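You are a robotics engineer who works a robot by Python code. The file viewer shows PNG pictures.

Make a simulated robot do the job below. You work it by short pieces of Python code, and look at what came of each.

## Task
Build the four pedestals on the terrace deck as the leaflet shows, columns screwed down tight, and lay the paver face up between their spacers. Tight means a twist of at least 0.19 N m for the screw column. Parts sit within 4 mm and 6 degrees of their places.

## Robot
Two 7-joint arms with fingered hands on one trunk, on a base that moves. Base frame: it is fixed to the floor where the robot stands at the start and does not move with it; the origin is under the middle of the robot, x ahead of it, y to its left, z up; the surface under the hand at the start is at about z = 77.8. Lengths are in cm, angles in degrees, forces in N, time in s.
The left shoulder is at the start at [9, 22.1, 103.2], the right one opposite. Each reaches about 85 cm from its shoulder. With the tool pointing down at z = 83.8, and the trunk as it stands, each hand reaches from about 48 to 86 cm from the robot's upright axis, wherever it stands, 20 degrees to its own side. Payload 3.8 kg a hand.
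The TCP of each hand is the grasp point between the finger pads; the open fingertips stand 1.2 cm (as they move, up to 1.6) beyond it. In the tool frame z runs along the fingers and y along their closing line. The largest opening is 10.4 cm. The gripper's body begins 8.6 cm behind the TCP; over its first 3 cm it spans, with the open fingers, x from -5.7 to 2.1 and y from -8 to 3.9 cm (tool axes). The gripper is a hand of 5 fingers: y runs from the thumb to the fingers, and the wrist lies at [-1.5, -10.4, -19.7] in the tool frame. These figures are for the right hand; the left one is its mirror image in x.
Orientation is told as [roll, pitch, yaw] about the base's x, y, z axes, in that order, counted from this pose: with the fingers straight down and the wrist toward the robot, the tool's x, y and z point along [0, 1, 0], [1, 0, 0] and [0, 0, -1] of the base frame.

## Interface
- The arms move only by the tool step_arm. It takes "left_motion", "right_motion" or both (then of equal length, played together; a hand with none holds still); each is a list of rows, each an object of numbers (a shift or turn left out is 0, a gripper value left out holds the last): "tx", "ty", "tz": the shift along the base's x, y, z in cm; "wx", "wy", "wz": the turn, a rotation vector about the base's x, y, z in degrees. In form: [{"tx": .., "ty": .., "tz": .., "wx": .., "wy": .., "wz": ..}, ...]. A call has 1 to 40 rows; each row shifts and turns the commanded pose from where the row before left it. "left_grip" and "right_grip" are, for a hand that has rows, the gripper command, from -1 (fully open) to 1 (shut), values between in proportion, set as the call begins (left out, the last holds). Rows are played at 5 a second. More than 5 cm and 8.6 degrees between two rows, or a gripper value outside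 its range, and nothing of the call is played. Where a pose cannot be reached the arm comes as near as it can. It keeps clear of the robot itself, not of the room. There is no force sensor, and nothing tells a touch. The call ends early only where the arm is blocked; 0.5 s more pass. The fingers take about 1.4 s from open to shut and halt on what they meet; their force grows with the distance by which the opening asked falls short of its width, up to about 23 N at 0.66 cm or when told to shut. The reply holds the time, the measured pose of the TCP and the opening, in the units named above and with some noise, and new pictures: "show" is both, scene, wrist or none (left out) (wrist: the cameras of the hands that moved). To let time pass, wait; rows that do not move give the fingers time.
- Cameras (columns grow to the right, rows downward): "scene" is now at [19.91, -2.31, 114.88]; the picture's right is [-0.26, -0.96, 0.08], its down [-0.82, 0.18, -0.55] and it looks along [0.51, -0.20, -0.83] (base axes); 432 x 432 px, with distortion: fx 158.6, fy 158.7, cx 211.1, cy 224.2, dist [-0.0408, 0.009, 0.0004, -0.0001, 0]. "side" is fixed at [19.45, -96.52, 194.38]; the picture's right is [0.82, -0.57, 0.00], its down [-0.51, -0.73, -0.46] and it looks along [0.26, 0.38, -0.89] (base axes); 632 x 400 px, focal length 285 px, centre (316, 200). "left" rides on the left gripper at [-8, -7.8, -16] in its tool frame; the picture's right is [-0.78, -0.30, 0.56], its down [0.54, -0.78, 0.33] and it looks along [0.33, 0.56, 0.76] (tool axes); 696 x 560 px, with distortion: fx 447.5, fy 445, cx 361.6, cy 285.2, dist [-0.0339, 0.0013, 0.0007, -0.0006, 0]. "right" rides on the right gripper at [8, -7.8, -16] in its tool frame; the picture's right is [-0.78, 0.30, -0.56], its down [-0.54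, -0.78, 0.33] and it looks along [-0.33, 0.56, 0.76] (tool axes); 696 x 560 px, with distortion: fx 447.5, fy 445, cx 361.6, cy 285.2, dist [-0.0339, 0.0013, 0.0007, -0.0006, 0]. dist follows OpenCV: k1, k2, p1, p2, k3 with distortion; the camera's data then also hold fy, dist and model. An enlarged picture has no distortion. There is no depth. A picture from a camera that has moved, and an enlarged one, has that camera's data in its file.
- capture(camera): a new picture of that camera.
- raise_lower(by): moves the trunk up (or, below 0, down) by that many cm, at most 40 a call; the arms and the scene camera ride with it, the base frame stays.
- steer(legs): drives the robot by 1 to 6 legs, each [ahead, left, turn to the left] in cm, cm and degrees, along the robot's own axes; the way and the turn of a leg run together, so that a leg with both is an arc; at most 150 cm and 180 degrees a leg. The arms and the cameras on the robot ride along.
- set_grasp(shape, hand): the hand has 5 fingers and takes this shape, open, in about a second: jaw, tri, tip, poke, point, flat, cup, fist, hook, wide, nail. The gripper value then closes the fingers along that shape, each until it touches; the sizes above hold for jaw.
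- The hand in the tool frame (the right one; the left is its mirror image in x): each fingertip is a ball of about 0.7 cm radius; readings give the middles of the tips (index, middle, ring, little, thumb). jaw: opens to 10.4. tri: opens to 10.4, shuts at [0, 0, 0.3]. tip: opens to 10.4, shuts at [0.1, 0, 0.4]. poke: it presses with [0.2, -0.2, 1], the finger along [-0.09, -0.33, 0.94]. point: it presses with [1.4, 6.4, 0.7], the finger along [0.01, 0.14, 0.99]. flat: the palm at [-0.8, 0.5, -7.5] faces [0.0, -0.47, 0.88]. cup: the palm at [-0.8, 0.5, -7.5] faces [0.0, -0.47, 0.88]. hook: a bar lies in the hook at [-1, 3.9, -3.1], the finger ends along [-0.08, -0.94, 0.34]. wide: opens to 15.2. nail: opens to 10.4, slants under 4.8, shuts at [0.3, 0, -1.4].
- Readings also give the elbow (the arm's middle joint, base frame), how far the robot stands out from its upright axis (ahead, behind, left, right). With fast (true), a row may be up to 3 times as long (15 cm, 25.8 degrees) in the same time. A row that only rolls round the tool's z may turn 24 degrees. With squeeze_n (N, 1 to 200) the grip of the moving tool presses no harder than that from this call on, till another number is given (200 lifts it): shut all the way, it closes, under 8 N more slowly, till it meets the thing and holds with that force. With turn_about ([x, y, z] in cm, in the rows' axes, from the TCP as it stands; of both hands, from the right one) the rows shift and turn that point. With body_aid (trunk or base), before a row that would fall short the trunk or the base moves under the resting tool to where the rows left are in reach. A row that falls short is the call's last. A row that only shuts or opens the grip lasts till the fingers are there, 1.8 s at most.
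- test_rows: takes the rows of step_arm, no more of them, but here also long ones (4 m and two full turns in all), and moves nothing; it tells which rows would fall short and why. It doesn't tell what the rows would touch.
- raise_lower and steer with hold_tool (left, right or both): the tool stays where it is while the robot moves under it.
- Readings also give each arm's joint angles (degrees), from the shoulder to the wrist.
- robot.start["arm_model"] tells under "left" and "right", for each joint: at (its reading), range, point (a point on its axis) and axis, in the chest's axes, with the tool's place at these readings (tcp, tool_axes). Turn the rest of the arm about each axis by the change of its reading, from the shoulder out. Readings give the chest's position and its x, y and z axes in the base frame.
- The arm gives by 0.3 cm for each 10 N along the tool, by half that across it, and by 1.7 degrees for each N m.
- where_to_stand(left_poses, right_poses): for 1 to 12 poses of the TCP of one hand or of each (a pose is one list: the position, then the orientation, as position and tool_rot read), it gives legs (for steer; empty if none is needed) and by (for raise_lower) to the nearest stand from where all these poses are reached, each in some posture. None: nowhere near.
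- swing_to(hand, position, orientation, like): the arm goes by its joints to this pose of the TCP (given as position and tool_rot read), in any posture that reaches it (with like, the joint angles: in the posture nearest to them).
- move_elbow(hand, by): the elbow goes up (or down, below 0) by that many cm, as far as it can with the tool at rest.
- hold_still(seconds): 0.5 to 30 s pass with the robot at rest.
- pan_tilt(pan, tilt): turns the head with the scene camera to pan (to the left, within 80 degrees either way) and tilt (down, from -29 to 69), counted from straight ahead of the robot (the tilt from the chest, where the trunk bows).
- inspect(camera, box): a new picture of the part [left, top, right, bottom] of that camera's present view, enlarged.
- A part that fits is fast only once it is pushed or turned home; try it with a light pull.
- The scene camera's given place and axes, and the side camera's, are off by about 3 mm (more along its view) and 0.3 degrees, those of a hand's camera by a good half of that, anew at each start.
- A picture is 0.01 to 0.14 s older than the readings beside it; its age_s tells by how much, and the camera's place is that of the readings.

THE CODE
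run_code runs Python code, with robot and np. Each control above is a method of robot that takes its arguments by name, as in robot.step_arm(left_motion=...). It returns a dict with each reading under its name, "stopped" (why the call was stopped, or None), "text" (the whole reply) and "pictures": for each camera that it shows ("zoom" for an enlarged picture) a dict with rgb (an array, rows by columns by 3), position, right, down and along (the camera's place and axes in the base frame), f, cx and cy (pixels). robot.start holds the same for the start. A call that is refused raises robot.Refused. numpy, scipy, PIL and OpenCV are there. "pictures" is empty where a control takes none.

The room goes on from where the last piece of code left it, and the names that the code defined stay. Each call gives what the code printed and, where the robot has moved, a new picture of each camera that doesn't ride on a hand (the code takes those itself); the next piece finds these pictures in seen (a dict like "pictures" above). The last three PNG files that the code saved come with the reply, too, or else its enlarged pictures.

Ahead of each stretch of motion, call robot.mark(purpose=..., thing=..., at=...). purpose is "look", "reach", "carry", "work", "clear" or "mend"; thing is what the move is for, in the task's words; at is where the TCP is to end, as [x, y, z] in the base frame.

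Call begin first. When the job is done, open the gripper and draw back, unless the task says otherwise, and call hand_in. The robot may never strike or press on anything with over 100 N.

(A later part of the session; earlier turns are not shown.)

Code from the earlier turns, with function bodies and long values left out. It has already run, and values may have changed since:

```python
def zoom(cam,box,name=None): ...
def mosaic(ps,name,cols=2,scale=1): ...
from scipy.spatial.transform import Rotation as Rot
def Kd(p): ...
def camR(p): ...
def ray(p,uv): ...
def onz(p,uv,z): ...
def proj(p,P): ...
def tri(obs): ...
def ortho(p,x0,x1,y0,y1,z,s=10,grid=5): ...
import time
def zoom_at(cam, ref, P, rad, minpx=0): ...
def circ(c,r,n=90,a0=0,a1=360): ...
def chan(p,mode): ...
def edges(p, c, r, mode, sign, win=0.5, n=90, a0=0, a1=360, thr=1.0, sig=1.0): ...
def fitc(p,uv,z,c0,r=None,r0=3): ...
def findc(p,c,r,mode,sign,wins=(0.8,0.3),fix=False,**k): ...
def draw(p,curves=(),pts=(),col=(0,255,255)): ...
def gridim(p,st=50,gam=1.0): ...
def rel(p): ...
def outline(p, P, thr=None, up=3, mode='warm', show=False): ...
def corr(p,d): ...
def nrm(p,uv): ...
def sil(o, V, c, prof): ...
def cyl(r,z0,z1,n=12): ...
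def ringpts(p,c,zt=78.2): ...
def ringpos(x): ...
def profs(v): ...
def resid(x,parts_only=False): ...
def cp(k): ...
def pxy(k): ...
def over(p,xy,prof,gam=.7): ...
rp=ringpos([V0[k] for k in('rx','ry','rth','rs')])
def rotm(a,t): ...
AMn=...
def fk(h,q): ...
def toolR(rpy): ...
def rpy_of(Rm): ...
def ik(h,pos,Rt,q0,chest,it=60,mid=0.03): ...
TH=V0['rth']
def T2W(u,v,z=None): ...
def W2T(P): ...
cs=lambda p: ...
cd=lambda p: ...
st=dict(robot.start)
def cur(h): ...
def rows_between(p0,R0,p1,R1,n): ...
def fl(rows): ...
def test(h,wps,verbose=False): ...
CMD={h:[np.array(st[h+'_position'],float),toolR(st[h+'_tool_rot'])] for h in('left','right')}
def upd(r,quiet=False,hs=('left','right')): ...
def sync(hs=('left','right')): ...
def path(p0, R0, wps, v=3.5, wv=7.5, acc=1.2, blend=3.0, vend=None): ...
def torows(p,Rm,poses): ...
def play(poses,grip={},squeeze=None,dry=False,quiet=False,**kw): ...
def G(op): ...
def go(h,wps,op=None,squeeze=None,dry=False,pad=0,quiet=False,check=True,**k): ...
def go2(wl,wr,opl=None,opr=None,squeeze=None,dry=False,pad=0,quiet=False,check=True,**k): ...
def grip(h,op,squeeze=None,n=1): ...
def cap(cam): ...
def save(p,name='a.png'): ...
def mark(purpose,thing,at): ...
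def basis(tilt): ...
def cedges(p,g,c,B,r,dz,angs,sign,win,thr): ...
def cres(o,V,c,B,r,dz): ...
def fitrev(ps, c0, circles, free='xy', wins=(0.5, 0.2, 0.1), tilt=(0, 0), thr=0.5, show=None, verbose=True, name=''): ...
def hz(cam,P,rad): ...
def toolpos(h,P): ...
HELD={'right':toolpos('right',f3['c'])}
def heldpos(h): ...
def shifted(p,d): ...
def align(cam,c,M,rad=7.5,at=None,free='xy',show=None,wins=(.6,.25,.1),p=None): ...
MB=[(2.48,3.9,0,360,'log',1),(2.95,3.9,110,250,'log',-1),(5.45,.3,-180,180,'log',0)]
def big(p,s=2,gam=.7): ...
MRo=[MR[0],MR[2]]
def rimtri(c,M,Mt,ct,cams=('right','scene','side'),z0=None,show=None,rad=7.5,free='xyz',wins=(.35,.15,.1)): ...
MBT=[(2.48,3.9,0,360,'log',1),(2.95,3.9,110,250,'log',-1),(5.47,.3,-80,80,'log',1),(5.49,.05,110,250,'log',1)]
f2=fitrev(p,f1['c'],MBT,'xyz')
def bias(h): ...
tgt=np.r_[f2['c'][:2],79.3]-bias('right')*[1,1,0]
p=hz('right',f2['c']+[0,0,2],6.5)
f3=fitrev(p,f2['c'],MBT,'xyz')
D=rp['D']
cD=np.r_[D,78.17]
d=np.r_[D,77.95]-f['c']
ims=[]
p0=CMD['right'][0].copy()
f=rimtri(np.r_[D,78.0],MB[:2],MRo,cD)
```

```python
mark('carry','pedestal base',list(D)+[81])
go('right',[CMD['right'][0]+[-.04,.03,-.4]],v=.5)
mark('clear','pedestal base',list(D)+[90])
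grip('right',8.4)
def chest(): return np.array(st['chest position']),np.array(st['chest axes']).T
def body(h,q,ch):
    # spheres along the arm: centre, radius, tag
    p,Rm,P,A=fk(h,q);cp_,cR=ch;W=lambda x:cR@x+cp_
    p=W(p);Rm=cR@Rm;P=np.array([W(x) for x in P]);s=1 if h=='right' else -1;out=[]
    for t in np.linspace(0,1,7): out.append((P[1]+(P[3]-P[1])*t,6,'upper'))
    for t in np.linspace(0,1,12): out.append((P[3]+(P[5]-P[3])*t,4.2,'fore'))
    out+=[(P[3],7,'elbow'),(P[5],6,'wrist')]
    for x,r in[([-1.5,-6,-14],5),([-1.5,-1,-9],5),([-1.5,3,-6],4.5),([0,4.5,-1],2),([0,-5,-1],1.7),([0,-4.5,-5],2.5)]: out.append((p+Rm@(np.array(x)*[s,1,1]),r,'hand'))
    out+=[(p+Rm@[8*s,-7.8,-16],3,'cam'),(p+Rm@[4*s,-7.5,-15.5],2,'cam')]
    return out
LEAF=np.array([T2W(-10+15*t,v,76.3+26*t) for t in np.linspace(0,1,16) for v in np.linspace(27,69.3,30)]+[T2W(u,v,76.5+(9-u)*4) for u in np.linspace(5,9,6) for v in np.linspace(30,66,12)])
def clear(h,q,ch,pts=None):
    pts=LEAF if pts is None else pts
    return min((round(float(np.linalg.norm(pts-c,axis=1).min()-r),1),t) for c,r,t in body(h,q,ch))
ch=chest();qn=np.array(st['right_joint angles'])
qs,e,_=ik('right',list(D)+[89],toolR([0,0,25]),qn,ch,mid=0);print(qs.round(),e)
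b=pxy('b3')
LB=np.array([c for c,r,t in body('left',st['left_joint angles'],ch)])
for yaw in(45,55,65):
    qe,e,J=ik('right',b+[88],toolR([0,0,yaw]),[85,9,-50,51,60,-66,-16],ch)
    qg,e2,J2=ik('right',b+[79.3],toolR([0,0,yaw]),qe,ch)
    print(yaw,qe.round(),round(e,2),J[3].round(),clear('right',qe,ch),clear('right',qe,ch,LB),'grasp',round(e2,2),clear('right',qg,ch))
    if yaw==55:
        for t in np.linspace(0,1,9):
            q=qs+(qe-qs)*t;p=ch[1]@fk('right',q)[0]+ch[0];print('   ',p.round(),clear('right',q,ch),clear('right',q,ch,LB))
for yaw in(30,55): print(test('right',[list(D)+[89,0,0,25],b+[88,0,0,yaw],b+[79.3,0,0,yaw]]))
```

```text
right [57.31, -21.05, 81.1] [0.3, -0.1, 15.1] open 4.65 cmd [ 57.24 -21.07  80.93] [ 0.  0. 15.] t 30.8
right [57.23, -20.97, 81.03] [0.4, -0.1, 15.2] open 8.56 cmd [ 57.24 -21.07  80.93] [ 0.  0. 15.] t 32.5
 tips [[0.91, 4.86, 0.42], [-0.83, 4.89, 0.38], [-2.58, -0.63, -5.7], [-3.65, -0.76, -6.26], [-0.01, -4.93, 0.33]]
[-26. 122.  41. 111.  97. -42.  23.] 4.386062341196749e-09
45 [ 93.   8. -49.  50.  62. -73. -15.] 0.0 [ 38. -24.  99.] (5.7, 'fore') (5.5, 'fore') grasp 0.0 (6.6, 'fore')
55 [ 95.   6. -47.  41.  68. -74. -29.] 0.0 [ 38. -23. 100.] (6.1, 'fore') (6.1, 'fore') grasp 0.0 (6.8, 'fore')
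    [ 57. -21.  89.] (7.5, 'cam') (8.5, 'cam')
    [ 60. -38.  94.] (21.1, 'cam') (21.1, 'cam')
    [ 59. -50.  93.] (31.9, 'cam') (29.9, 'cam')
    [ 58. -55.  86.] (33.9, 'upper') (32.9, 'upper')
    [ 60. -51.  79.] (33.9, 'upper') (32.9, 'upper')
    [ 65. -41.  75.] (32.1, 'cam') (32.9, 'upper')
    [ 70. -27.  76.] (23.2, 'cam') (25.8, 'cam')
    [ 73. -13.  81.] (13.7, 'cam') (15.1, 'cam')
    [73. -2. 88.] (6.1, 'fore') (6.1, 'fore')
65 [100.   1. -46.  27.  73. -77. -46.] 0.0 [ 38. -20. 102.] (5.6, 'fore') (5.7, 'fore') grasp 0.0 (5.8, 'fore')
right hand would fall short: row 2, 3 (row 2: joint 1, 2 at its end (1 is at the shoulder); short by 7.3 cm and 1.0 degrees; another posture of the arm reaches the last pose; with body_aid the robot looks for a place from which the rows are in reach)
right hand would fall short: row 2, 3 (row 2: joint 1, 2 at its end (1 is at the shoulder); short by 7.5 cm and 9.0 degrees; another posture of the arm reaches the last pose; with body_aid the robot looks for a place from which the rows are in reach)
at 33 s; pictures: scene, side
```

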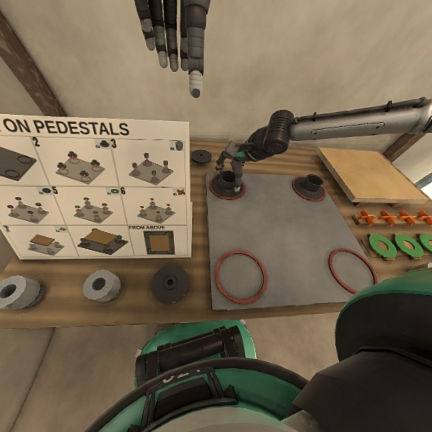

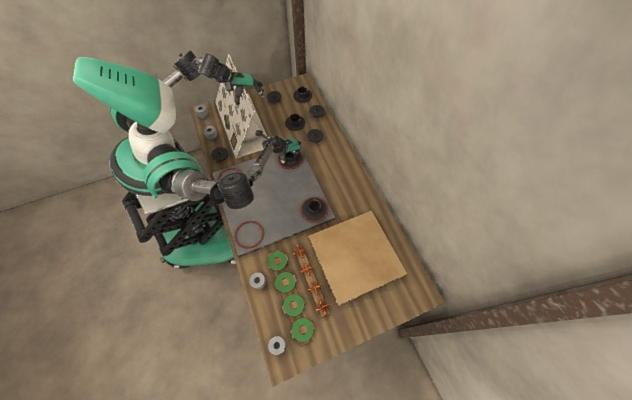

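```python
def chest_h(by,x=0,y=0,hd=0):
    pit=max(0,16.4-.82*by);cx=5.19-.4*min(by,20)*(1-min(by,20)/100)
    Rz=Rot.from_euler('z',hd,degrees=True).as_matrix()
    return Rz@[cx,0,104.34+by]+[x,y,0],Rz@Rot.from_euler('y',pit,degrees=True).as_matrix()
def swivels(h,pos,Rm,ch,q0,n=14,step=.25):
    # postures along the arm's self-motion
    q,e,J=ik(h,pos,Rm,q0,ch)
    if e>.1: return []
    out=[(q,J)];lo,hi=AMn[h]['rng'].T
    for sg in(1,-1):
        qq=q.copy();prev=None
        for k in range(n):
            p,R_,P,A=fk(h,qq);Jm=np.r_[np.cross(A,p-P).T,A.T*20];nv=np.linalg.svd(Jm)[2][-1]
            nv=nv*sg*np.sign(nv[2]) if prev is None else nv*np.sign(nv@prev);prev=nv
            q2,e,J=ik(h,pos,Rm,qq+np.degrees(nv*step),ch,it=12,mid=0)
            if e>.1 or np.linalg.norm(q2-qq)<3: break
            qq=q2;out.append((qq,J))
    return out
def margin(h,q):
    lo,hi=AMn[h]['rng'].T;return float(np.minimum(q-lo,hi-q).min())
qL0=[90,30,-60,60,40,-70,30]
t0=time.time()
for k,z in(('b4',79.3),('b3',79.3),('h3',78.1)):
  for by in(5,15,25):
    for hd in(-30,-50):
        ch=chest_h(by,0,0,hd);best=[]
        for yaw in(-100,-70,-40,-10,20,50):
            S=[(clear('left',q,ch),round(margin('left',q)),yaw,J[3].round()) for q,J in swivels('left',pxy(k)+[z],toolR([0,0,yaw]),ch,qL0,n=8,step=.35) if margin('left',q)>4]
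            if S: best.append(max(S,key=lambda s:s[0][0]))
        print(k,by,hd,[(b[2],b[0][0],b[0][1][0],b[1],b[3][2]) for b in best])
print(time.time()-t0)
```

```text
b4 5 -30 [(-10, -0.6, 'f', 6, np.float64(109.0)), (20, -0.6, 'f', 15, np.float64(108.0))]
b4 5 -50 [(-40, -0.7, 'f', 13, np.float64(108.0)), (-10, -1.1, 'f', 16, np.float64(108.0)), (20, -0.5, 'f', 18, np.float64(109.0)), (50, 0.8, 'f', 16, np.float64(109.0))]
b4 15 -30 []
b4 15 -50 [(-10, 2.9, 'f', 14, np.float64(114.0)), (20, 3.9, 'f', 7, np.float64(115.0))]
b4 25 -30 []
b4 25 -50 []
b3 5 -30 [(-100, -0.6, 'f', 9, np.float64(108.0)), (-70, 0.0, 'f', 11, np.float64(112.0)), (-40, -0.3, 'f', 4, np.float64(114.0)), (-10, -1.3, 'f', 16, np.float64(113.0)), (20, -0.6, 'f', 16, np.float64(113.0)), (50, 1.4, 'f', 7, np.float64(114.0))]
b3 5 -50 [(-100, 0.1, 'f', 7, np.float64(109.0)), (-70, 1.6, 'f', 15, np.float64(115.0)), (-40, 2.8, 'f', 12, np.float64(122.0)), (-10, 2.7, 'f', 6, np.float64(126.0)), (20, -1.9, 'f', 6, np.float64(109.0)), (50, 1.0, 'f', 8, np.float64(112.0))]
b3 15 -30 [(-70, 1.0, 'f', 7, np.float64(114.0)), (-40, 0.8, 'f', 13, np.float64(118.0)), (-10, 0.7, 'f', 8, np.float64(119.0)), (20, 1.0, 'f', 9, np.float64(118.0)), (50, 1.1, 'f', 14, np.float64(115.0))]
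b3 15 -50 [(-100, 3.2, 'f', 6, np.float64(114.0)), (-70, 3.1, 'f', 12, np.float64(118.0)), (-40, 1.5, 'f', 7, np.float64(118.0)), (-10, 0.9, 'f', 8, np.float64(119.0)), (20, 2.1, 'f', 9, np.float64(119.0)), (50, 3.8, 'f', 14, np.float64(118.0))]
b3 25 -30 [(-40, 0.6, 'f', 11, np.float64(118.0)), (-10, 0.6, 'f', 16, np.float64(120.0)), (20, 0.4, 'f', 5, np.float64(119.0))]
b3 25 -50 [(-70, 3.5, 'f', 5, np.float64(119.0)), (-40, 3.6, 'f', 7, np.float64(124.0)), (-10, 2.5, 'f', 16, np.float64(124.0)), (20, 3.2, 'f', 17, np.float64(123.0)), (50, 4.7, 'f', 9, np.float64(122.0))]
h3 5 -30 [(-100, -2.8, 'f', 6, np.float64(98.0)), (-70, -2.6, 'f', 32, np.float64(106.0)), (-40, -2.9, 'f', 63, np.float64(102.0)), (-10, -2.9, 'f', 52, np.float64(106.0)), (20, -2.9, 'f', 49, np.float64(103.0)), (50, -2.8, 'f', 16, np.float64(90.0))]
h3 5 -50 [(-100, -1.7, 'f', 6, np.float64(109.0)), (-70, -2.4, 'f', 8, np.float64(112.0)), (-40, -2.9, 'f', 25, np.float64(103.0)), (-10, -0.5, 'f', 6, np.float64(124.0)), (20, -0.2, 'f', 10, np.float64(125.0)), (50, 1.9, 'f', 9, np.float64(125.0))]
h3 15 -30 [(-70, -2.5, 'f', 16, np.float64(111.0)), (-40, -2.7, 'f', 52, np.float64(99.0)), (-10, -2.7, 'f', 69, np.float64(113.0)), (20, -2.8, 'f', 8, np.float64(119.0)), (50, -1.0, 'f', 10, np.float64(118.0))]
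h3 15 -50 [(-40, -2.4, 'f', 5, np.float64(119.0)), (-10, -1.3, 'f', 11, np.float64(125.0)), (20, 0.3, 'f', 11, np.float64(127.0)), (50, 2.5, 'f', 14, np.float64(126.0))]
h3 25 -30 [(-40, -2.9, 'f', 23, np.float64(112.0)), (-10, -2.1, 'f', 12, np.float64(122.0)), (20, -2.0, 'f', 16, np.float64(121.0)), (50, -0.3, 'f', 6, np.float64(120.0))]
h3 25 -50 [(-40, -0.7, 'f', 17, np.float64(123.0)), (-10, -1.2, 'f', 5, np.float64(125.0)), (20, -0.7, 'f', 19, np.float64(125.0)), (50, 1.6, 'f', 9, np.float64(124.0))]
3.1911263465881348
at 33 s; pictures: none, as the robot has not moved
```

```python
Zw=zoom('side',[0,0,380,240]);Zb=zoom('side',[90,150,280,270]);Zu=zoom('scene',[0,250,270,432])
save(gridim(dict(rgb=big(Zw,2,.7)),100),'a.png');save(gridim(dict(rgb=big(Zb,2,.6)),100),'b.png');save(gridim(dict(rgb=big(Zu,2,.6)),100),'c.png')
```

```text
at 33 s; pictures: a.png, b.png, c.png
```

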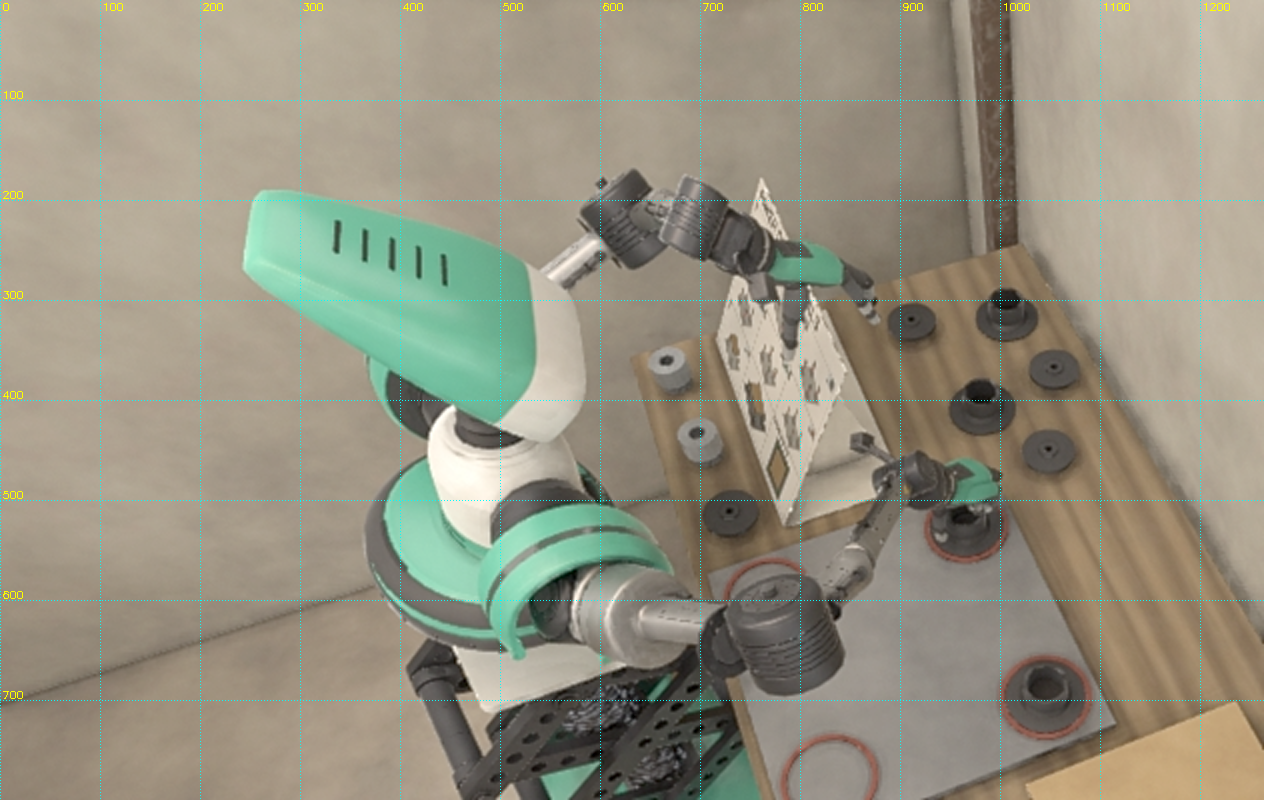

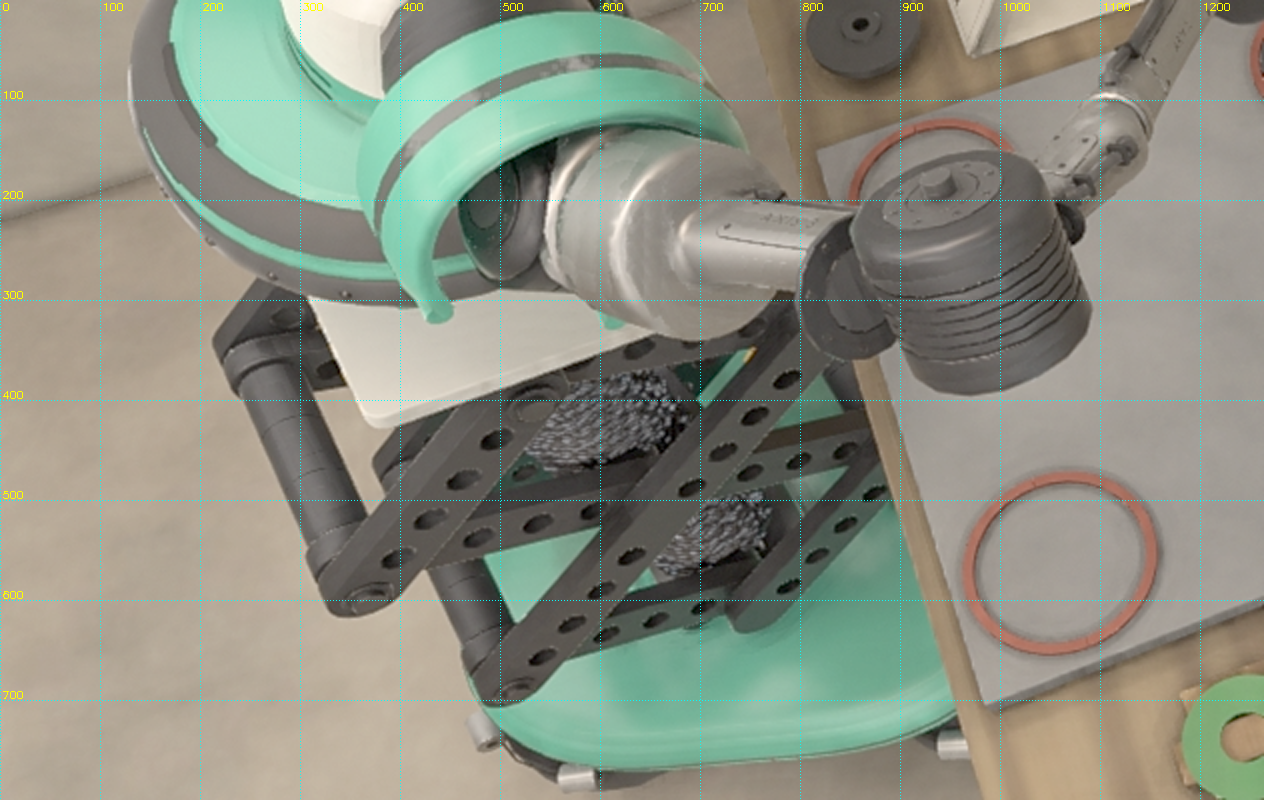

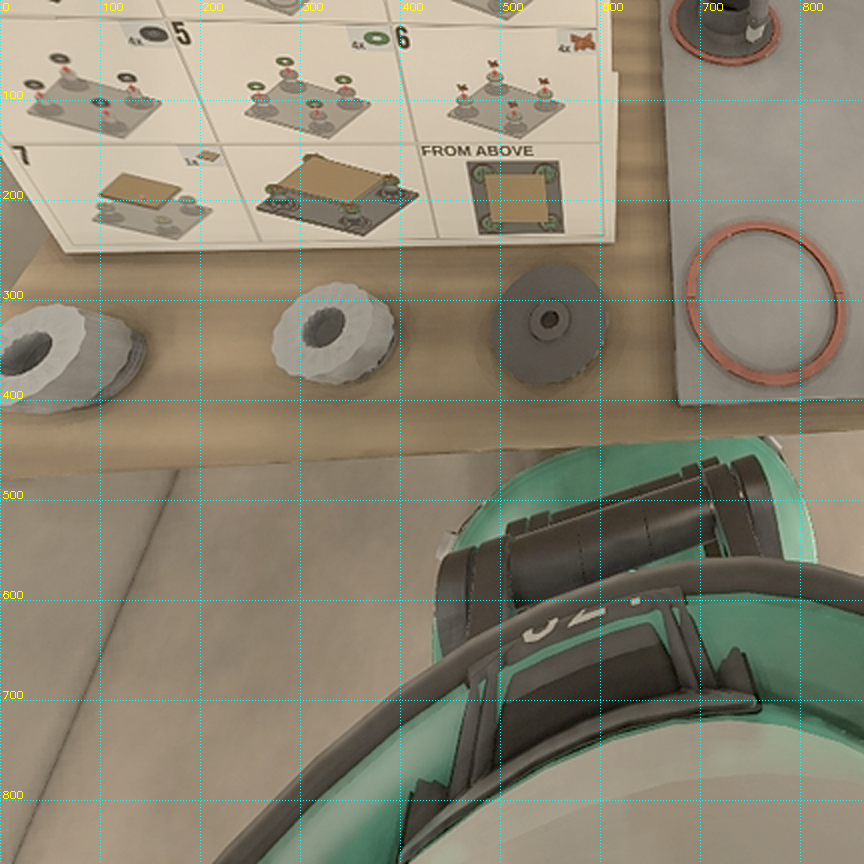

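```python
for a in([0,704],[375,587],[665,495]): print('wall side',W2T(onz(cd(Zw),np.array(a)/2,0)).round())
for a in([180,470],[15,864]): print('wall scene',W2T(onz(cs(Zu),np.array(a)/2,0)).round())
for z in(45,55,65,75): print(z,'bar',onz(cs(Zu),np.array([440,560])/2,z).round(),onz(cs(Zu),np.array([755,458])/2,z).round())
for z in(10,20,25): print(z,'base',[onz(cs(Zu),np.array(a)/2,z)[:2].round() for a in([447,545],[520,470],[600,445],[772,442],[815,540])],[onz(cd(Zb),np.array(a)/2,z)[:2].round() for a in([483,732],[577,780],[953,745])])
for a in([365,600],[510,688],[535,405],[750,620]): print('pivot',[onz(cd(Zb),np.array(a)/2,z).round() for z in (30,50,70)])
Zt=zoom('side',[200,250,440,400]);save(big(Zt,1,.6),'a.png')
```

```text
wall side [-189.  110.    0.]
wall side [-108.  109.    0.]
wall side [-38. 109.   0.]
wall scene [-23. 109.   0.]
wall scene [-67. 109.   0.]
45 bar [16. 20. 45.] [ 16. -17.  45.]
55 bar [17. 16. 55.] [ 16. -15.  55.]
65 bar [17. 13. 65.] [ 17. -13.  65.]
75 bar [18. 10. 75.] [ 17. -11.  75.]
10 base [array([16., 29.]), array([23., 17.]), array([23.,  3.]), array([ 15., -28.]), array([ -0., -30.])] [array([-34.,   3.]), array([-28.,  -7.]), array([  4., -25.])]
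20 base [array([16., 26.]), array([23., 15.]), array([23.,  2.]), array([ 16., -26.]), array([  2., -28.])] [array([-31.,  -2.]), array([-25., -12.]), array([  5., -29.])]
25 base [array([16., 25.]), array([23., 14.]), array([23.,  2.]), array([ 16., -25.]), array([  3., -26.])] [array([-29.,  -5.]), array([-24., -14.]), array([  5., -31.])]
pivot [array([-32.,  10.,  30.]), array([-26.,  -3.,  50.]), array([-19., -16.,  70.])]
pivot [array([-24.,  -5.,  30.]), array([-19., -16.,  50.]), array([-14., -28.,  70.])]
pivot [array([-12.,  20.,  30.]), array([-8.,  6., 50.]), array([-4., -8., 70.])]
pivot [array([ -4., -12.,  30.]), array([ -1., -22.,  50.]), array([  2., -32.,  70.])]
at 33 s; pictures: a.png
```

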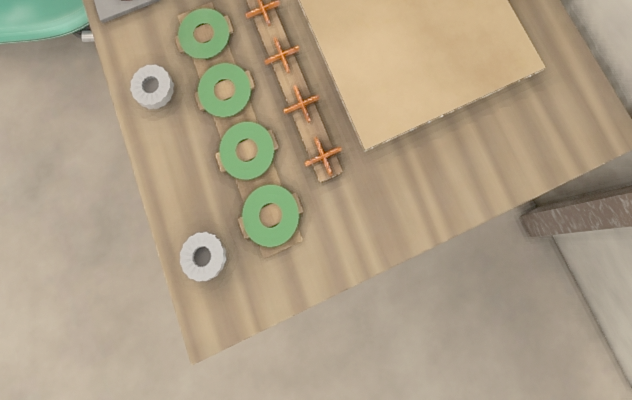

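```python
def mir(q): return np.array(q)
QS={'left':[[100,30,-90,50,50,-60,30],[-50,135,45,50,110,-45,15]],'right':[[100,30,-90,50,50,-60,30],[-50,135,45,50,110,-45,15]]}
def bestclear(h,P,ch,yaws,seeds=(0,)):
    best=None
    for yaw in yaws:
      for sd in seeds:
        for q,J in swivels(h,P,toolR([0,0,yaw]),ch,QS[h][sd],n=7,step=.4):
            if margin(h,q)>5 and q[3]>20:
                c=clear(h,q,ch)
                if best is None or c[0]>best[0][0]: best=(c,yaw,q.round().tolist(),round(J[3][2]))
    return best
t0=time.time()
for k,z in(('b4',79.3),('h3',78.1),('b3',79.3),('h2',78.1)):
  for h,hds,vs in(('left',(-30,-50,-70),(20,35,50,70)),('right',(30,50,70),(5,20,35,50,65))):
    res=[]
    for hd in hds:
      for v in vs:
        for by in(5,15,22):
            xy=T2W(-47,v);ch=chest_h(by,xy[0],xy[1],hd+TH)
            b_=bestclear(h,pxy(k)+[z],ch,[TH+y for y in((-90,-50,0,45) if h=='left' else (90,50,0,-45))])
            if b_: res.append((b_[0][0],hd,v,by,round(b_[1]-TH),b_[0][1],b_[3]))
    res.sort(reverse=True);print(k,h,res[:7])
print(time.time()-t0)
```

```text
b4 left [(9.3, -70, 50, 15, 0, 'fore', 123), (8.5, -70, 50, 22, 0, 'fore', 121), (8.5, -70, 35, 15, 45, 'fore', 120), (8.3, -70, 50, 5, 45, 'fore', 120), (7.7, -70, 35, 5, 45, 'fore', 118), (7.2, -70, 35, 22, 45, 'fore', 118), (6.9, -70, 70, 15, 0, 'fore', 117)]
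b4 right [(8.8, 70, 65, 15, 0, 'fore', 122), (8.5, 70, 65, 22, 0, 'fore', 122), (8.2, 70, 65, 5, -45, 'fore', 120), (8.2, 70, 50, 22, 0, 'fore', 120), (8.2, 70, 50, 5, 0, 'fore', 121), (6.8, 70, 50, 15, -45, 'fore', 116), (5.8, 70, 35, 15, 0, 'fore', 115)]
h3 left [(5.8, -30, 70, 5, -90, 'cam', 102), (5.8, -50, 70, 22, -90, 'cam', 114), (5.8, -50, 70, 15, -90, 'cam', 112), (5.8, -50, 70, 5, -90, 'cam', 106), (5.8, -70, 70, 22, -90, 'cam', 119), (5.8, -70, 70, 15, -90, 'cam', 117), (5.8, -70, 70, 5, -90, 'cam', 108)]
h3 right [(5.7, 70, 35, 15, 90, 'fore', 117), (5.1, 70, 50, 15, 90, 'fore', 118), (4.8, 70, 35, 22, 90, 'fore', 117), (4.4, 70, 35, 5, 90, 'fore', 114), (3.8, 50, 50, 15, 90, 'fore', 116), (3.3, 50, 50, 22, 90, 'fore', 116), (3.1, 50, 65, 15, 90, 'fore', 117)]
b3 left [(7.5, -70, 35, 22, -50, 'cam', 127), (6.8, -70, 50, 22, -50, 'fore', 124), (6.6, -70, 50, 15, -90, 'fore', 117), (6.4, -70, 20, 22, -50, 'fore', 124), (5.7, -70, 35, 15, 45, 'fore', 128), (5.7, -70, 20, 15, 45, 'fore', 128), (5.2, -70, 50, 5, -50, 'fore', 121)]
b3 right [(10.5, 70, 5, 5, 90, 'cam', 106), (10.5, 50, 20, 5, 90, 'cam', 104), (10.1, 70, 20, 5, 90, 'fore', 108), (10.0, 70, 20, 15, 90, 'fore', 116), (8.7, 70, 5, 15, 90, 'fore', 110), (8.7, 50, 5, 5, 90, 'fore', 103), (8.4, 70, 20, 22, 90, 'fore', 117)]
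h2 left [(7.2, -70, 35, 5, 0, 'fore', 118), (7.1, -70, 35, 15, 0, 'fore', 118), (6.8, -70, 50, 5, 0, 'fore', 116), (6.4, -70, 50, 15, 0, 'fore', 116), (6.4, -70, 35, 22, 0, 'fore', 117), (6.1, -70, 20, 5, 45, 'elbow', 115), (6.0, -70, 20, 15, 45, 'fore', 115)]
h2 right [(7.6, 70, 35, 5, 0, 'fore', 118), (7.4, 70, 50, 15, 0, 'fore', 118), (7.2, 70, 50, 5, -45, 'fore', 117), (6.4, 70, 35, 15, 0, 'fore', 116), (5.3, 70, 50, 22, 0, 'fore', 116), (4.5, 70, 35, 22, 0, 'fore', 115), (4.1, 70, 20, 5, 0, 'elbow', 108)]
27.013833045959473
at 33 s; pictures: none, as the robot has not moved
```

```python
p0=CMD['right'][0]
go('right',[p0+[0,0,6],list(p0+[-6,-8,11])+[0,0,10]])
mark('reach','pedestal base',pxy('b3')+[79.3])
r=upd(robot.raise_lower(by=18));sync();print(r['text'])
```

```text
right [51.27, -29.09, 91.92] [0.3, 0.1, 10.3] open 8.57 cmd [ 51.24 -29.07  91.93] [ 0.  0. 10.] t 34.8
left [49.23, -7.11, 127.07] [0.0, -0.1, 0.1] open 10.36 cmd [ 49.12  -7.17 109.29] [0.  0.  0.1] t 37.5
right [51.31, -28.95, 109.76] [0.1, 0.0, 10.2] open 8.57 cmd [ 51.24 -29.07  91.93] [ 0.  0. 10.] t 37.5
clock: 37.5
left_position: [49.23, -7.11, 127.07]
left_tool_rot: [0.0, -0.1, 0.1]
left_opening: 10.36
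left_shape: jaw
left_fingertips: [[-0.56, 5.83, 0.29], [1.1, 5.9, 0.35], [2.86, 5.99, 0.0], [4.27, 5.78, -1.87], [-0.05, -5.91, 0.16]]
left_joint angles: [95.9, -0.8, -51.4, 80.8, 44.7, -114.9, 58.6]
left_elbow: [31.93, 19.29, 126.37]
right_position: [51.31, -28.95, 109.76]
right_tool_rot: [0.1, 0.0, 10.2]
right_opening: 8.57
right_shape: tri
right_fingertips: [[0.91, 4.86, 0.42], [-0.83, 4.89, 0.38], [-2.52, -0.66, -5.43], [-3.57, -0.75, -6.19], [-0.01, -4.93, 0.33]]
right_joint angles: [-24.4, 119.5, 26.1, 110.7, 94.3, -43.2, 31.1]
right_elbow: [12.19, -47.06, 135.9]
trunk travel left (down, up): [-31.0, 14.6]
robot x, y, heading: [-0.32, -0.28, -0.2]
stands out: [58.8, 31.6, 30.0, 54.8]
chest position: [-1.16, -0.02, 123.68]
chest axes: [[0.9982, 0.0001, -0.06], [0.0, 1.0, 0.0002], [0.06, -0.0002, 0.9982]]
head pan, tilt: [-15.8, 41.0]
at 38 s; pictures: scene, side
```

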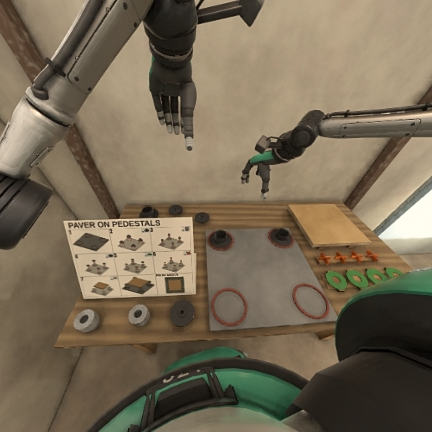

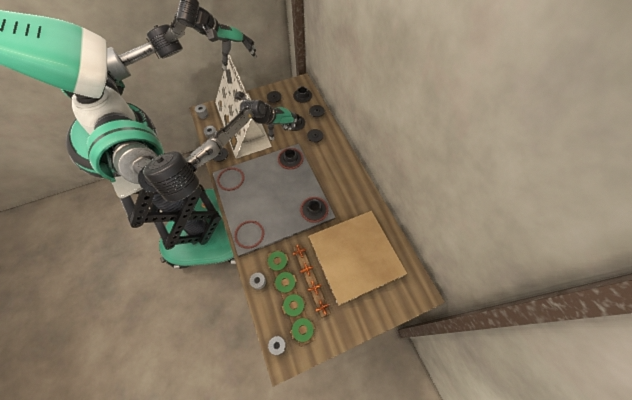

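```python
Zq=zoom('scene',[58,190,198,330]);Zl1=zoom('scene',[110,310,182,382]);Zl2=zoom('scene',[290,300,362,372])
save(big(Zq,2),'a.png');mosaic([gridim(Zl1,50,.6),gridim(Zl2,50,.6)],'b.png',2,1.5)
print(Zq['position'],W2T(Zq['position']))
```

```text
[ 10.76  -2.32 137.3 ] [-34.07695304  23.83202942 137.3       ]
at 38 s; pictures: a.png, b.png
```

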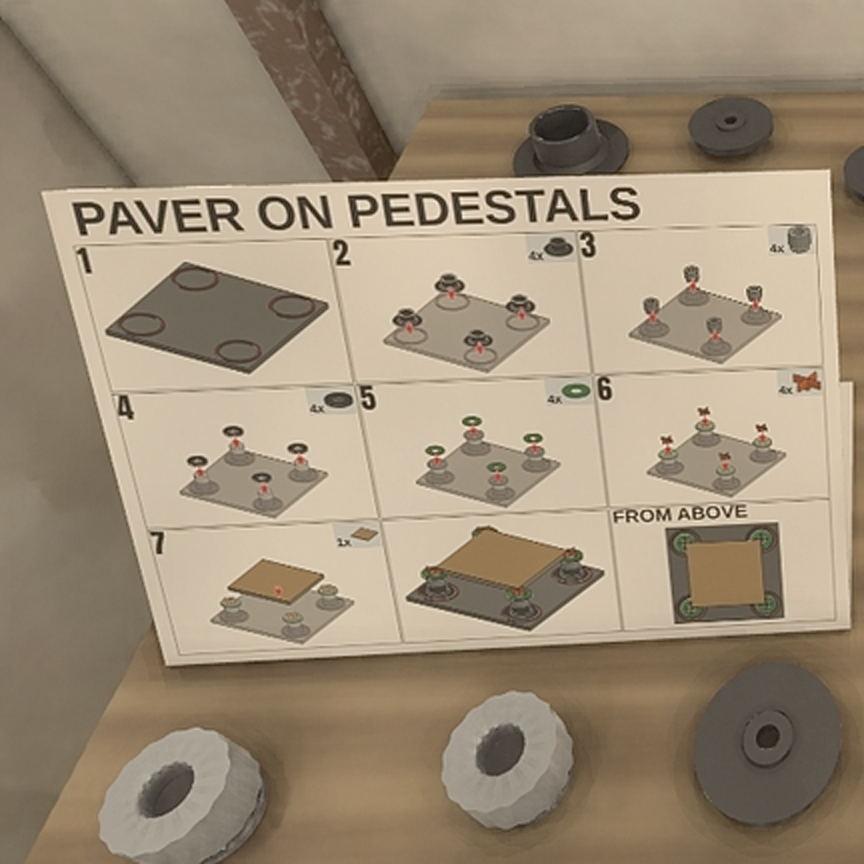

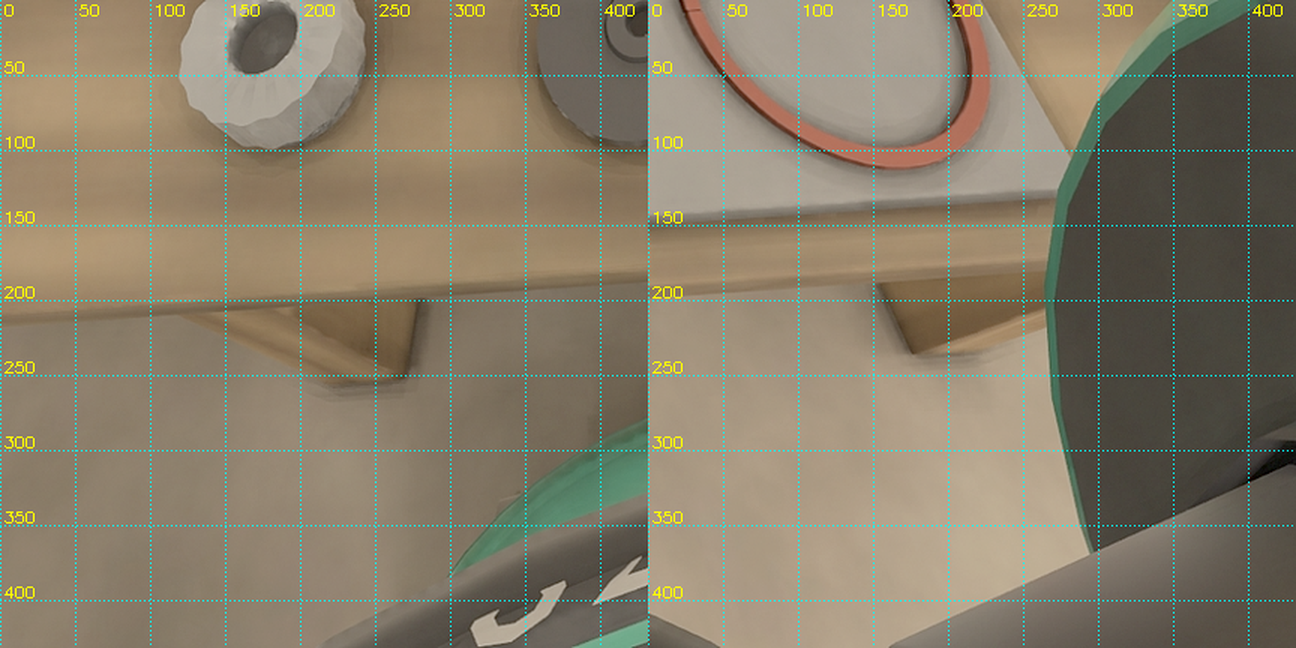

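```python
print([W2T(onz(cs(Zl1),a,0)).round() for a in([270,251],[222,255])],[W2T(onz(cs(Zl2),a,0)).round() for a in([177,235],[215,233])])
def chest_z(z,x=0,y=0,hd=0):
    dz=z-104.34;pit=max(0,16.4-.67*dz);cx=5.19-.33*min(dz,24.5)
    Rz=Rot.from_euler('z',hd,degrees=True).as_matrix()
    return Rz@[cx,0,z]+[x,y,0],Rz@Rot.from_euler('y',pit,degrees=True).as_matrix()
def stand(u,v,hd,z=123.68):
    xy=T2W(u,v);return chest_z(z,xy[0],xy[1],hd+TH)
for u,v,hd in[(-45,30,-70),(-45,38,-70),(-45,30,-85),(-45,38,-85),(-43,34,-75)]:
    ch=stand(u,v,hd);print(u,v,hd)
    for k,z in(('b4',79.3),('h3',78.1),('b3',79.3),('h2',78.1)):
        o=[]
        for y in(-90,-60,-30,0,30,60):
            b_=bestclear('left',pxy(k)+[z],ch,[TH+y])
            if b_: o.append((y,b_[0][0],b_[0][1][0],b_[3]))
        print('   ',k,o)
    for k in'ABCD':
        print('   ',k,[y for y in range(-180,91,30) if ik('left',list(rp[k])+[81],toolR([0,0,TH+y]),[60,40,-40,80,50,-70,0],ch)[1]<.1])
```

```text
[array([-18.,  59.,   0.]), array([-18.,  65.,   0.])] [array([-18., -59.,   0.]), array([-18., -64.,   0.])]
-45 30 -70
    b4 [(0, 8.1, 'f', 120), (30, 9.3, 'f', 121), (60, 8.6, 'f', 118)]
    h3 [(-60, 3.2, 'c', 118), (-30, -1.6, 'f', 120), (0, -1.2, 'f', 125), (30, 0.7, 'f', 128), (60, 4.0, 'f', 128)]
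    b3 [(-90, 1.9, 'f', 112), (-60, 7.7, 'c', 126), (-30, 4.9, 'f', 126), (0, 4.7, 'f', 130), (30, 5.5, 'f', 130), (60, 7.6, 'f', 128)]
    h2 [(-30, 6.8, 'e', 116), (0, 8.9, 'f', 120), (30, 8.7, 'f', 119)]
    A [-180, -150, -120, -90, -60, -30, 0, 90]
    B [-180, -150, -120, -90, -60, -30, 0, 30]
    C [-90, -60, -30, 0]
    D [-180, -150, -120, -90, -60, -30, 0, 30, 60]
-45 38 -70
    b4 [(-30, 8.0, 'f', 118), (0, 9.9, 'f', 123), (30, 10.1, 'f', 123), (60, 9.4, 'f', 119)]
    h3 [(-90, 0.3, 'f', 113), (-60, 3.2, 'c', 124), (-30, 2.6, 'f', 127), (0, -0.3, 'f', 128), (30, 1.2, 'f', 130), (60, 4.2, 'f', 129)]
    b3 [(-60, 7.7, 'c', 126), (-30, 6.1, 'f', 128), (0, 5.0, 'f', 130), (30, 5.5, 'f', 129), (60, 6.5, 'f', 121)]
    h2 [(-30, 6.6, 'e', 116), (0, 8.9, 'f', 120), (30, 8.5, 'f', 118)]
    A [-180, -150, -120, -90, -60, -30, 0, 90]
    B [-150, -120, -90, -60, -30, 0]
    C []
    D [-180, -150, -120, -90, -60, -30, 0, 30, 60]
-45 30 -85
    b4 [(0, 2.9, 'f', 113), (30, 3.5, 'f', 114), (60, 3.4, 'f', 112)]
    h3 []
    b3 [(-90, 5.5, 'f', 117), (-60, 7.7, 'c', 125), (-30, 6.4, 'f', 128), (0, 4.5, 'f', 129), (30, 5.5, 'f', 130), (60, 7.8, 'f', 129)]
    h2 [(0, 2.6, 'f', 112), (30, 2.2, 'f', 111), (60, 6.4, 'e', 116)]
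    A [-180, -150, -120, 0, 90]
    B [-180, -150, -120, -90, -60, -30, 0, 30, 60, 90]
    C [-120, -90, -60, -30, 0, 30]
    D [-180, -150, -120, -90, -60, -30, 0, 30, 60]
-45 38 -85
    b4 [(0, 5.0, 'f', 117), (30, 4.9, 'f', 116), (60, 4.9, 'f', 114)]
    h3 [(-90, 0.9, 'f', 113), (60, 4.1, 'f', 129)]
    b3 [(-90, 5.3, 'f', 117), (-60, 7.7, 'c', 127), (-30, 5.6, 'f', 127), (0, 5.0, 'f', 130), (30, 5.6, 'f', 130), (60, 7.7, 'f', 127)]
    h2 [(-30, 8.6, 'e', 118), (30, 10.0, 'f', 121), (60, 5.6, 'e', 115)]
    A [-180, -150, -120, -90, -60, -30, 0, 90]
    B [-180, -150, -120, -90, -60, -30, 0, 30]
    C [-90, -60, -30, 0]
    D [-180, -150, -120, -90, -60, -30, 0, 30, 60]
-43 34 -75
    b4 [(-30, 8.4, 'e', 118), (0, 10.7, 'f', 123), (30, 11.6, 'f', 124), (60, 11.8, 'f', 122)]
    h3 [(-90, 1.0, 'f', 113), (-60, 0.6, 'f', 119), (-30, -0.7, 'f', 123), (0, -1.1, 'f', 126), (30, 0.8, 'f', 129), (60, 4.4, 'f', 129)]
    b3 [(-90, 6.7, 'f', 118), (-60, 7.7, 'c', 128), (-30, 6.1, 'f', 128), (0, 5.2, 'w', 131), (30, 5.8, 'f', 130), (60, 8.2, 'f', 129)]
    h2 [(-30, 10.7, 'f', 120), (0, 11.5, 'f', 123), (30, 10.6, 'f', 121), (60, 9.1, 'e', 118)]
    A [-180, -150, -120, -90, -60, -30, 0, 90]
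    B [-180, -150, -120, -90, -60, -30, 0, 30]
    C [-90, -60, -30, 0]
    D [-180, -150, -120, -90, -60, -30, 0, 30, 60]
at 38 s; pictures: none, as the robot has not moved
```

```python
def rpose():
    return np.array(st['robot x, y, heading'],float)
def leg_to(u,v,hd):
    x,y,h=rpose();w=T2W(u,v);th=np.radians((hd+TH-h+180)%360-180)
    d=Rot.from_euler('z',-h,degrees=True).apply([w[0]-x,w[1]-y,0])[:2]
    Vm=np.eye(2) if abs(th)<1e-3 else np.array([[np.sin(th),-(1-np.cos(th))],[1-np.cos(th),np.sin(th)]])/th
    a=np.linalg.solve(Vm,d);return [round(float(a[0]),1),round(float(a[1]),1),round(float(np.degrees(th)),1)]
def drive(legs,**k):
    r=upd(robot.steer(legs=legs,**k),quiet=True);sync()
    print('robot',st['robot x, y, heading'],'T',W2T(rpose()[:2]).round(1),round(rpose()[2]-TH,1),'chest',st['chest position'],'t',st['clock'])
    for h in('left','right'): print(' ',h,st[h+'_position'],st[h+'_tool_rot'],st[h+'_joint angles'])
    return r
lg=leg_to(-44,32,-72);print(lg)
r=drive([lg])
upd(robot.set_grasp(shape='tri',hand='left'),quiet=True)
print(st['chest axes'],st['left_fingertips'])
```

```text
[-3.4, 8.8, -84.0]
STOPPED: stopped in leg 1: the robot was blocked (the scanner: something stands in the base's way); the commanded pose is now the measured one
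robot [-0.03, 4.47, -40.4] T [-46.1  28.2] -28.2 chest [-1.07, 5.23, 123.77] t 44.2
  left [32.87, -32.83, 127.25] [-0.1, -0.2, -40.1] [96.0, -0.9, -51.4, 80.8, 44.8, -115.0, 58.7]
  right [20.17, -50.76, 109.99] [0.0, -0.2, -29.9] [-24.2, 119.4, 26.1, 110.7, 94.4, -43.3, 31.0]
[[0.7627, -0.644, -0.0593], [0.6452, 0.764, 0.0001], [0.0453, -0.0384, 0.9982]] [[-0.77, 5.8, 0.29], [0.79, 5.79, 0.45], [2.46, -0.68, -5.23], [3.66, -0.88, -5.54], [-0.05, -5.91, 0.16]]
at 45 s; pictures: scene, side
```

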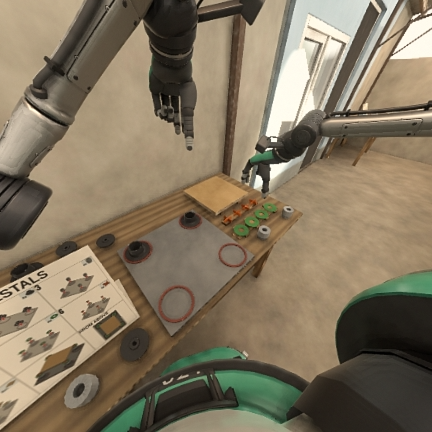

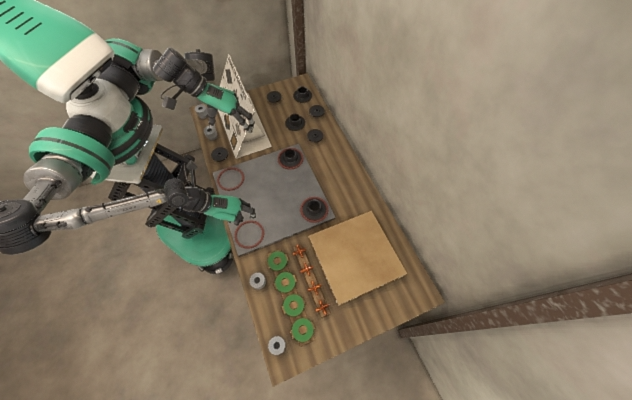

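```python
print(r['text'])
Zb=zoom('side',[80,120,320,280]);Zu=zoom('scene',[100,250,300,432])
save(gridim(dict(rgb=big(Zb,2,.6)),100),'a.png');save(gridim(dict(rgb=big(Zu,2,.6)),100),'b.png')
```

```text
clock: 44.2
left_position: [32.87, -32.83, 127.25]
left_tool_rot: [-0.1, -0.2, -40.1]
left_opening: 10.36
left_shape: jaw
left_fingertips: [[-0.56, 5.83, 0.29], [1.1, 5.9, 0.35], [2.86, 5.99, 0.0], [4.27, 5.78, -1.87], [-0.05, -5.91, 0.16]]
left_joint angles: [96.0, -0.9, -51.4, 80.8, 44.8, -115.0, 58.7]
left_elbow: [36.77, -1.25, 126.74]
right_position: [20.17, -50.76, 109.99]
right_tool_rot: [0.0, -0.2, -29.9]
right_opening: 8.57
right_shape: tri
right_fingertips: [[0.91, 4.86, 0.42], [-0.83, 4.89, 0.38], [-2.52, -0.66, -5.43], [-3.57, -0.75, -6.19], [-0.01, -4.93, 0.33]]
right_joint angles: [-24.2, 119.4, 26.1, 110.7, 94.4, -43.3, 31.0]
right_elbow: [-21.18, -39.33, 136.17]
trunk travel left (down, up): [-30.8, 14.8]
robot x, y, heading: [-0.03, 4.47, -40.4]
stands out: [58.8, 37.7, 33.4, 54.8]
chest position: [-1.07, 5.23, 123.77]
chest axes: [[0.7627, -0.644, -0.0594], [0.6452, 0.764, 0.0001], [0.0453, -0.0384, 0.9982]]
head pan, tilt: [-15.8, 40.9]
stopped in leg 1: the robot was blocked (the scanner: something stands in the base's way); the commanded pose is now the measured one
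at 45 s; pictures: a.png, b.png
```

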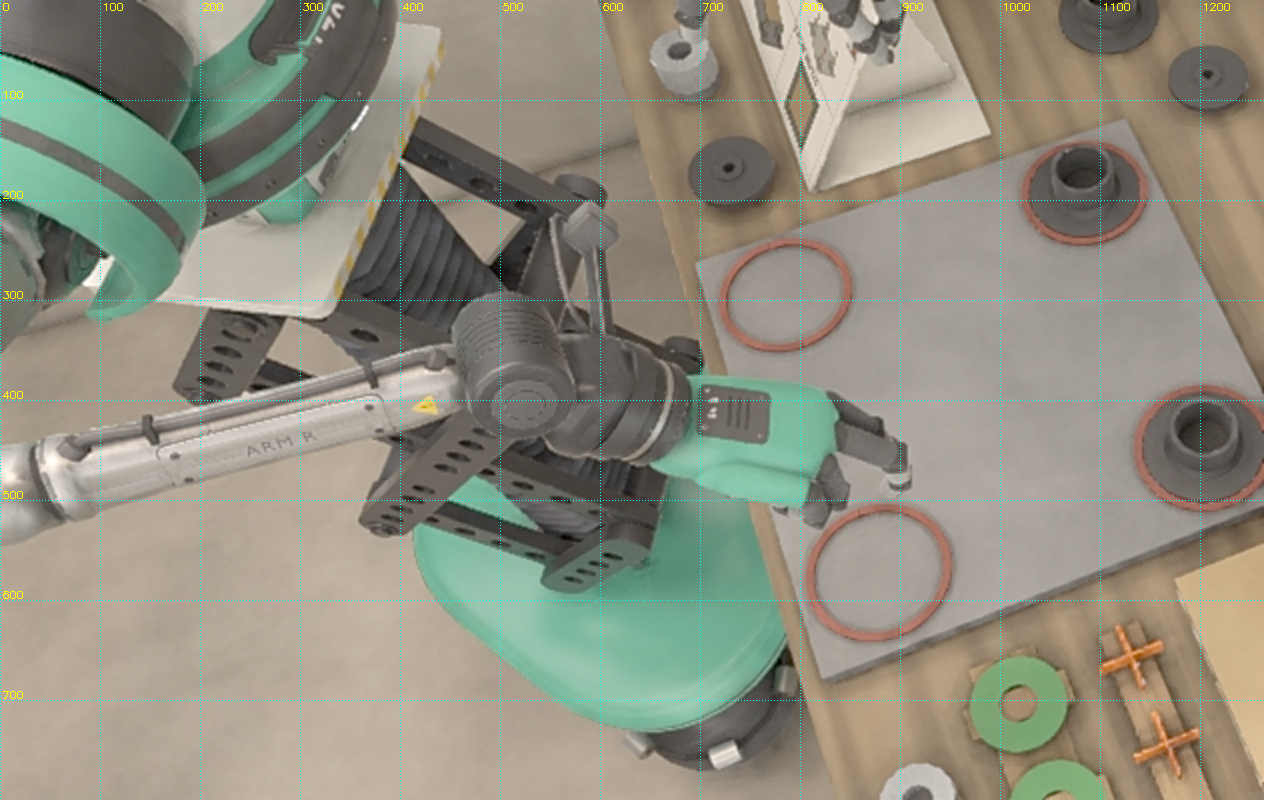

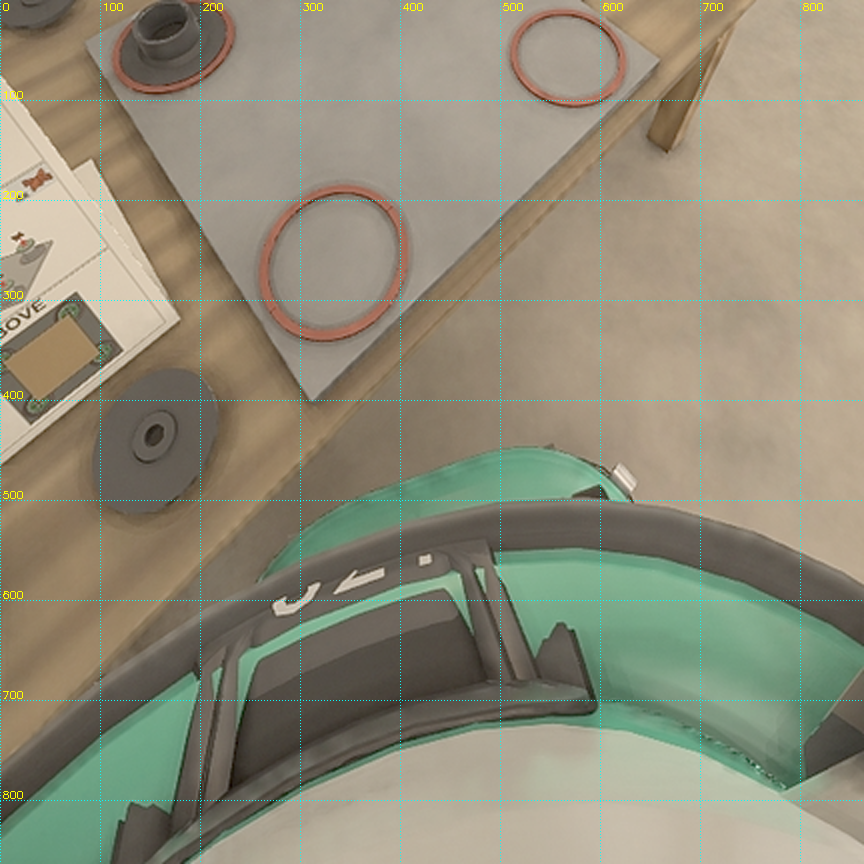

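```python
def W2R(P):
    x,y,h=rpose();return Rot.from_euler('z',-h,degrees=True).apply(np.array(P,float)-[x,y,0])
for nm,a in[('upper bar left',[580,190]),('lower bar left',[685,350]),('lower bar right',[630,540]),('plate FL',[440,28]),('plate FR',[335,315]),('rear upper right',[195,390]),('rear lower right',[380,520])]:
    print(nm,[(z,W2R(onz(cd(Zb),np.array(a)/2,z))[:2].round().tolist(),round(W2T(onz(cd(Zb),np.array(a)/2,z))[0])) for z in(40,50,60,70,80,90,100)])
print('wheel',W2R(onz(cd(Zb),[362,377],12)).round())
print(robot.where_to_stand(left_poses=[pxy('b4')+[79.3,0,0,10],pxy('b3')+[79.3,0,0,10]])['text'])
ch=chest()
for k,z in(('b4',79.3),('b3',79.3)):
    print(k,[(y,bestclear('left',pxy(k)+[z],ch,[TH+y])) for y in(-60,-30,0,30,60)])
```

```text
upper bar left [(40, [-13.0, 39.0], -39), (50, [-7.0, 32.0], -37), (60, [-1.0, 25.0], -35), (70, [5.0, 19.0], -33), (80, [11.0, 12.0], -30), (90, [17.0, 5.0], -28), (100, [24.0, -1.0], -26)]
lower bar left [(40, [7.0, 16.0], -32), (50, [12.0, 11.0], -30), (60, [17.0, 6.0], -29), (70, [22.0, 0.0], -27), (80, [26.0, -5.0], -25), (90, [31.0, -10.0], -23), (100, [36.0, -15.0], -22)]
lower bar right [(40, [7.0, -9.0], -44), (50, [12.0, -13.0], -41), (60, [17.0, -16.0], -39), (70, [22.0, -20.0], -36), (80, [26.0, -24.0], -34), (90, [31.0, -27.0], -31), (100, [36.0, -31.0], -29)]
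plate FL [(40, [-41.0, 64.0], -52), (50, [-33.0, 56.0], -49), (60, [-25.0, 47.0], -46), (70, [-17.0, 39.0], -43), (80, [-9.0, 31.0], -40), (90, [-1.0, 22.0], -37), (100, [7.0, 14.0], -34)]
plate FR [(40, [-38.0, 17.0], -71), (50, [-30.0, 12.0], -67), (60, [-23.0, 7.0], -63), (70, [-15.0, 1.0], -59), (80, [-7.0, -4.0], -54), (90, [1.0, -9.0], -50), (100, [8.0, -15.0], -46)]
rear upper right [(40, [-51.0, 5.0], -89), (50, [-43.0, 1.0], -83), (60, [-34.0, -4.0], -78), (70, [-25.0, -8.0], -72), (80, [-17.0, -13.0], -67), (90, [-8.0, -17.0], -62), (100, [0.0, -22.0], -56)]
rear lower right [(40, [-22.0, -9.0], -70), (50, [-16.0, -13.0], -66), (60, [-9.0, -17.0], -62), (70, [-2.0, -20.0], -58), (80, [4.0, -24.0], -53), (90, [11.0, -27.0], -49), (100, [18.0, -31.0], -45)]
wheel [ 14. -27.  12.]
legs: [[7.5, 0.0, 0.0]]
by: -20.0
b4 [(-60, None), (-30, None), (0, None), (30, None), (60, None)]
b3 [(-60, ((1.4, 'fore'), np.float64(-72.19716689307879), [73.0, 45.0, -108.0, 36.0, 150.0, -38.0, -71.0], 115)), (-30, ((2.1, 'fore'), np.float64(-42.19716689307879), [90.0, 47.0, -138.0, 59.0, 121.0, -10.0, -2.0], 120)), (0, ((1.1, 'fore'), np.float64(-12.19716689307879), [88.0, 47.0, -130.0, 65.0, 56.0, -31.0, 83.0], 120)), (30, ((1.2, 'fore'), np.float64(17.80283310692121), [86.0, 39.0, -127.0, 59.0, 61.0, -51.0, 105.0], 119)), (60, ((1.5, 'fore'), np.float64(47.80283310692121), [83.0, 22.0, -137.0, 35.0, 88.0, -64.0, 114.0], 116))]
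at 45 s; pictures: scene, side
```

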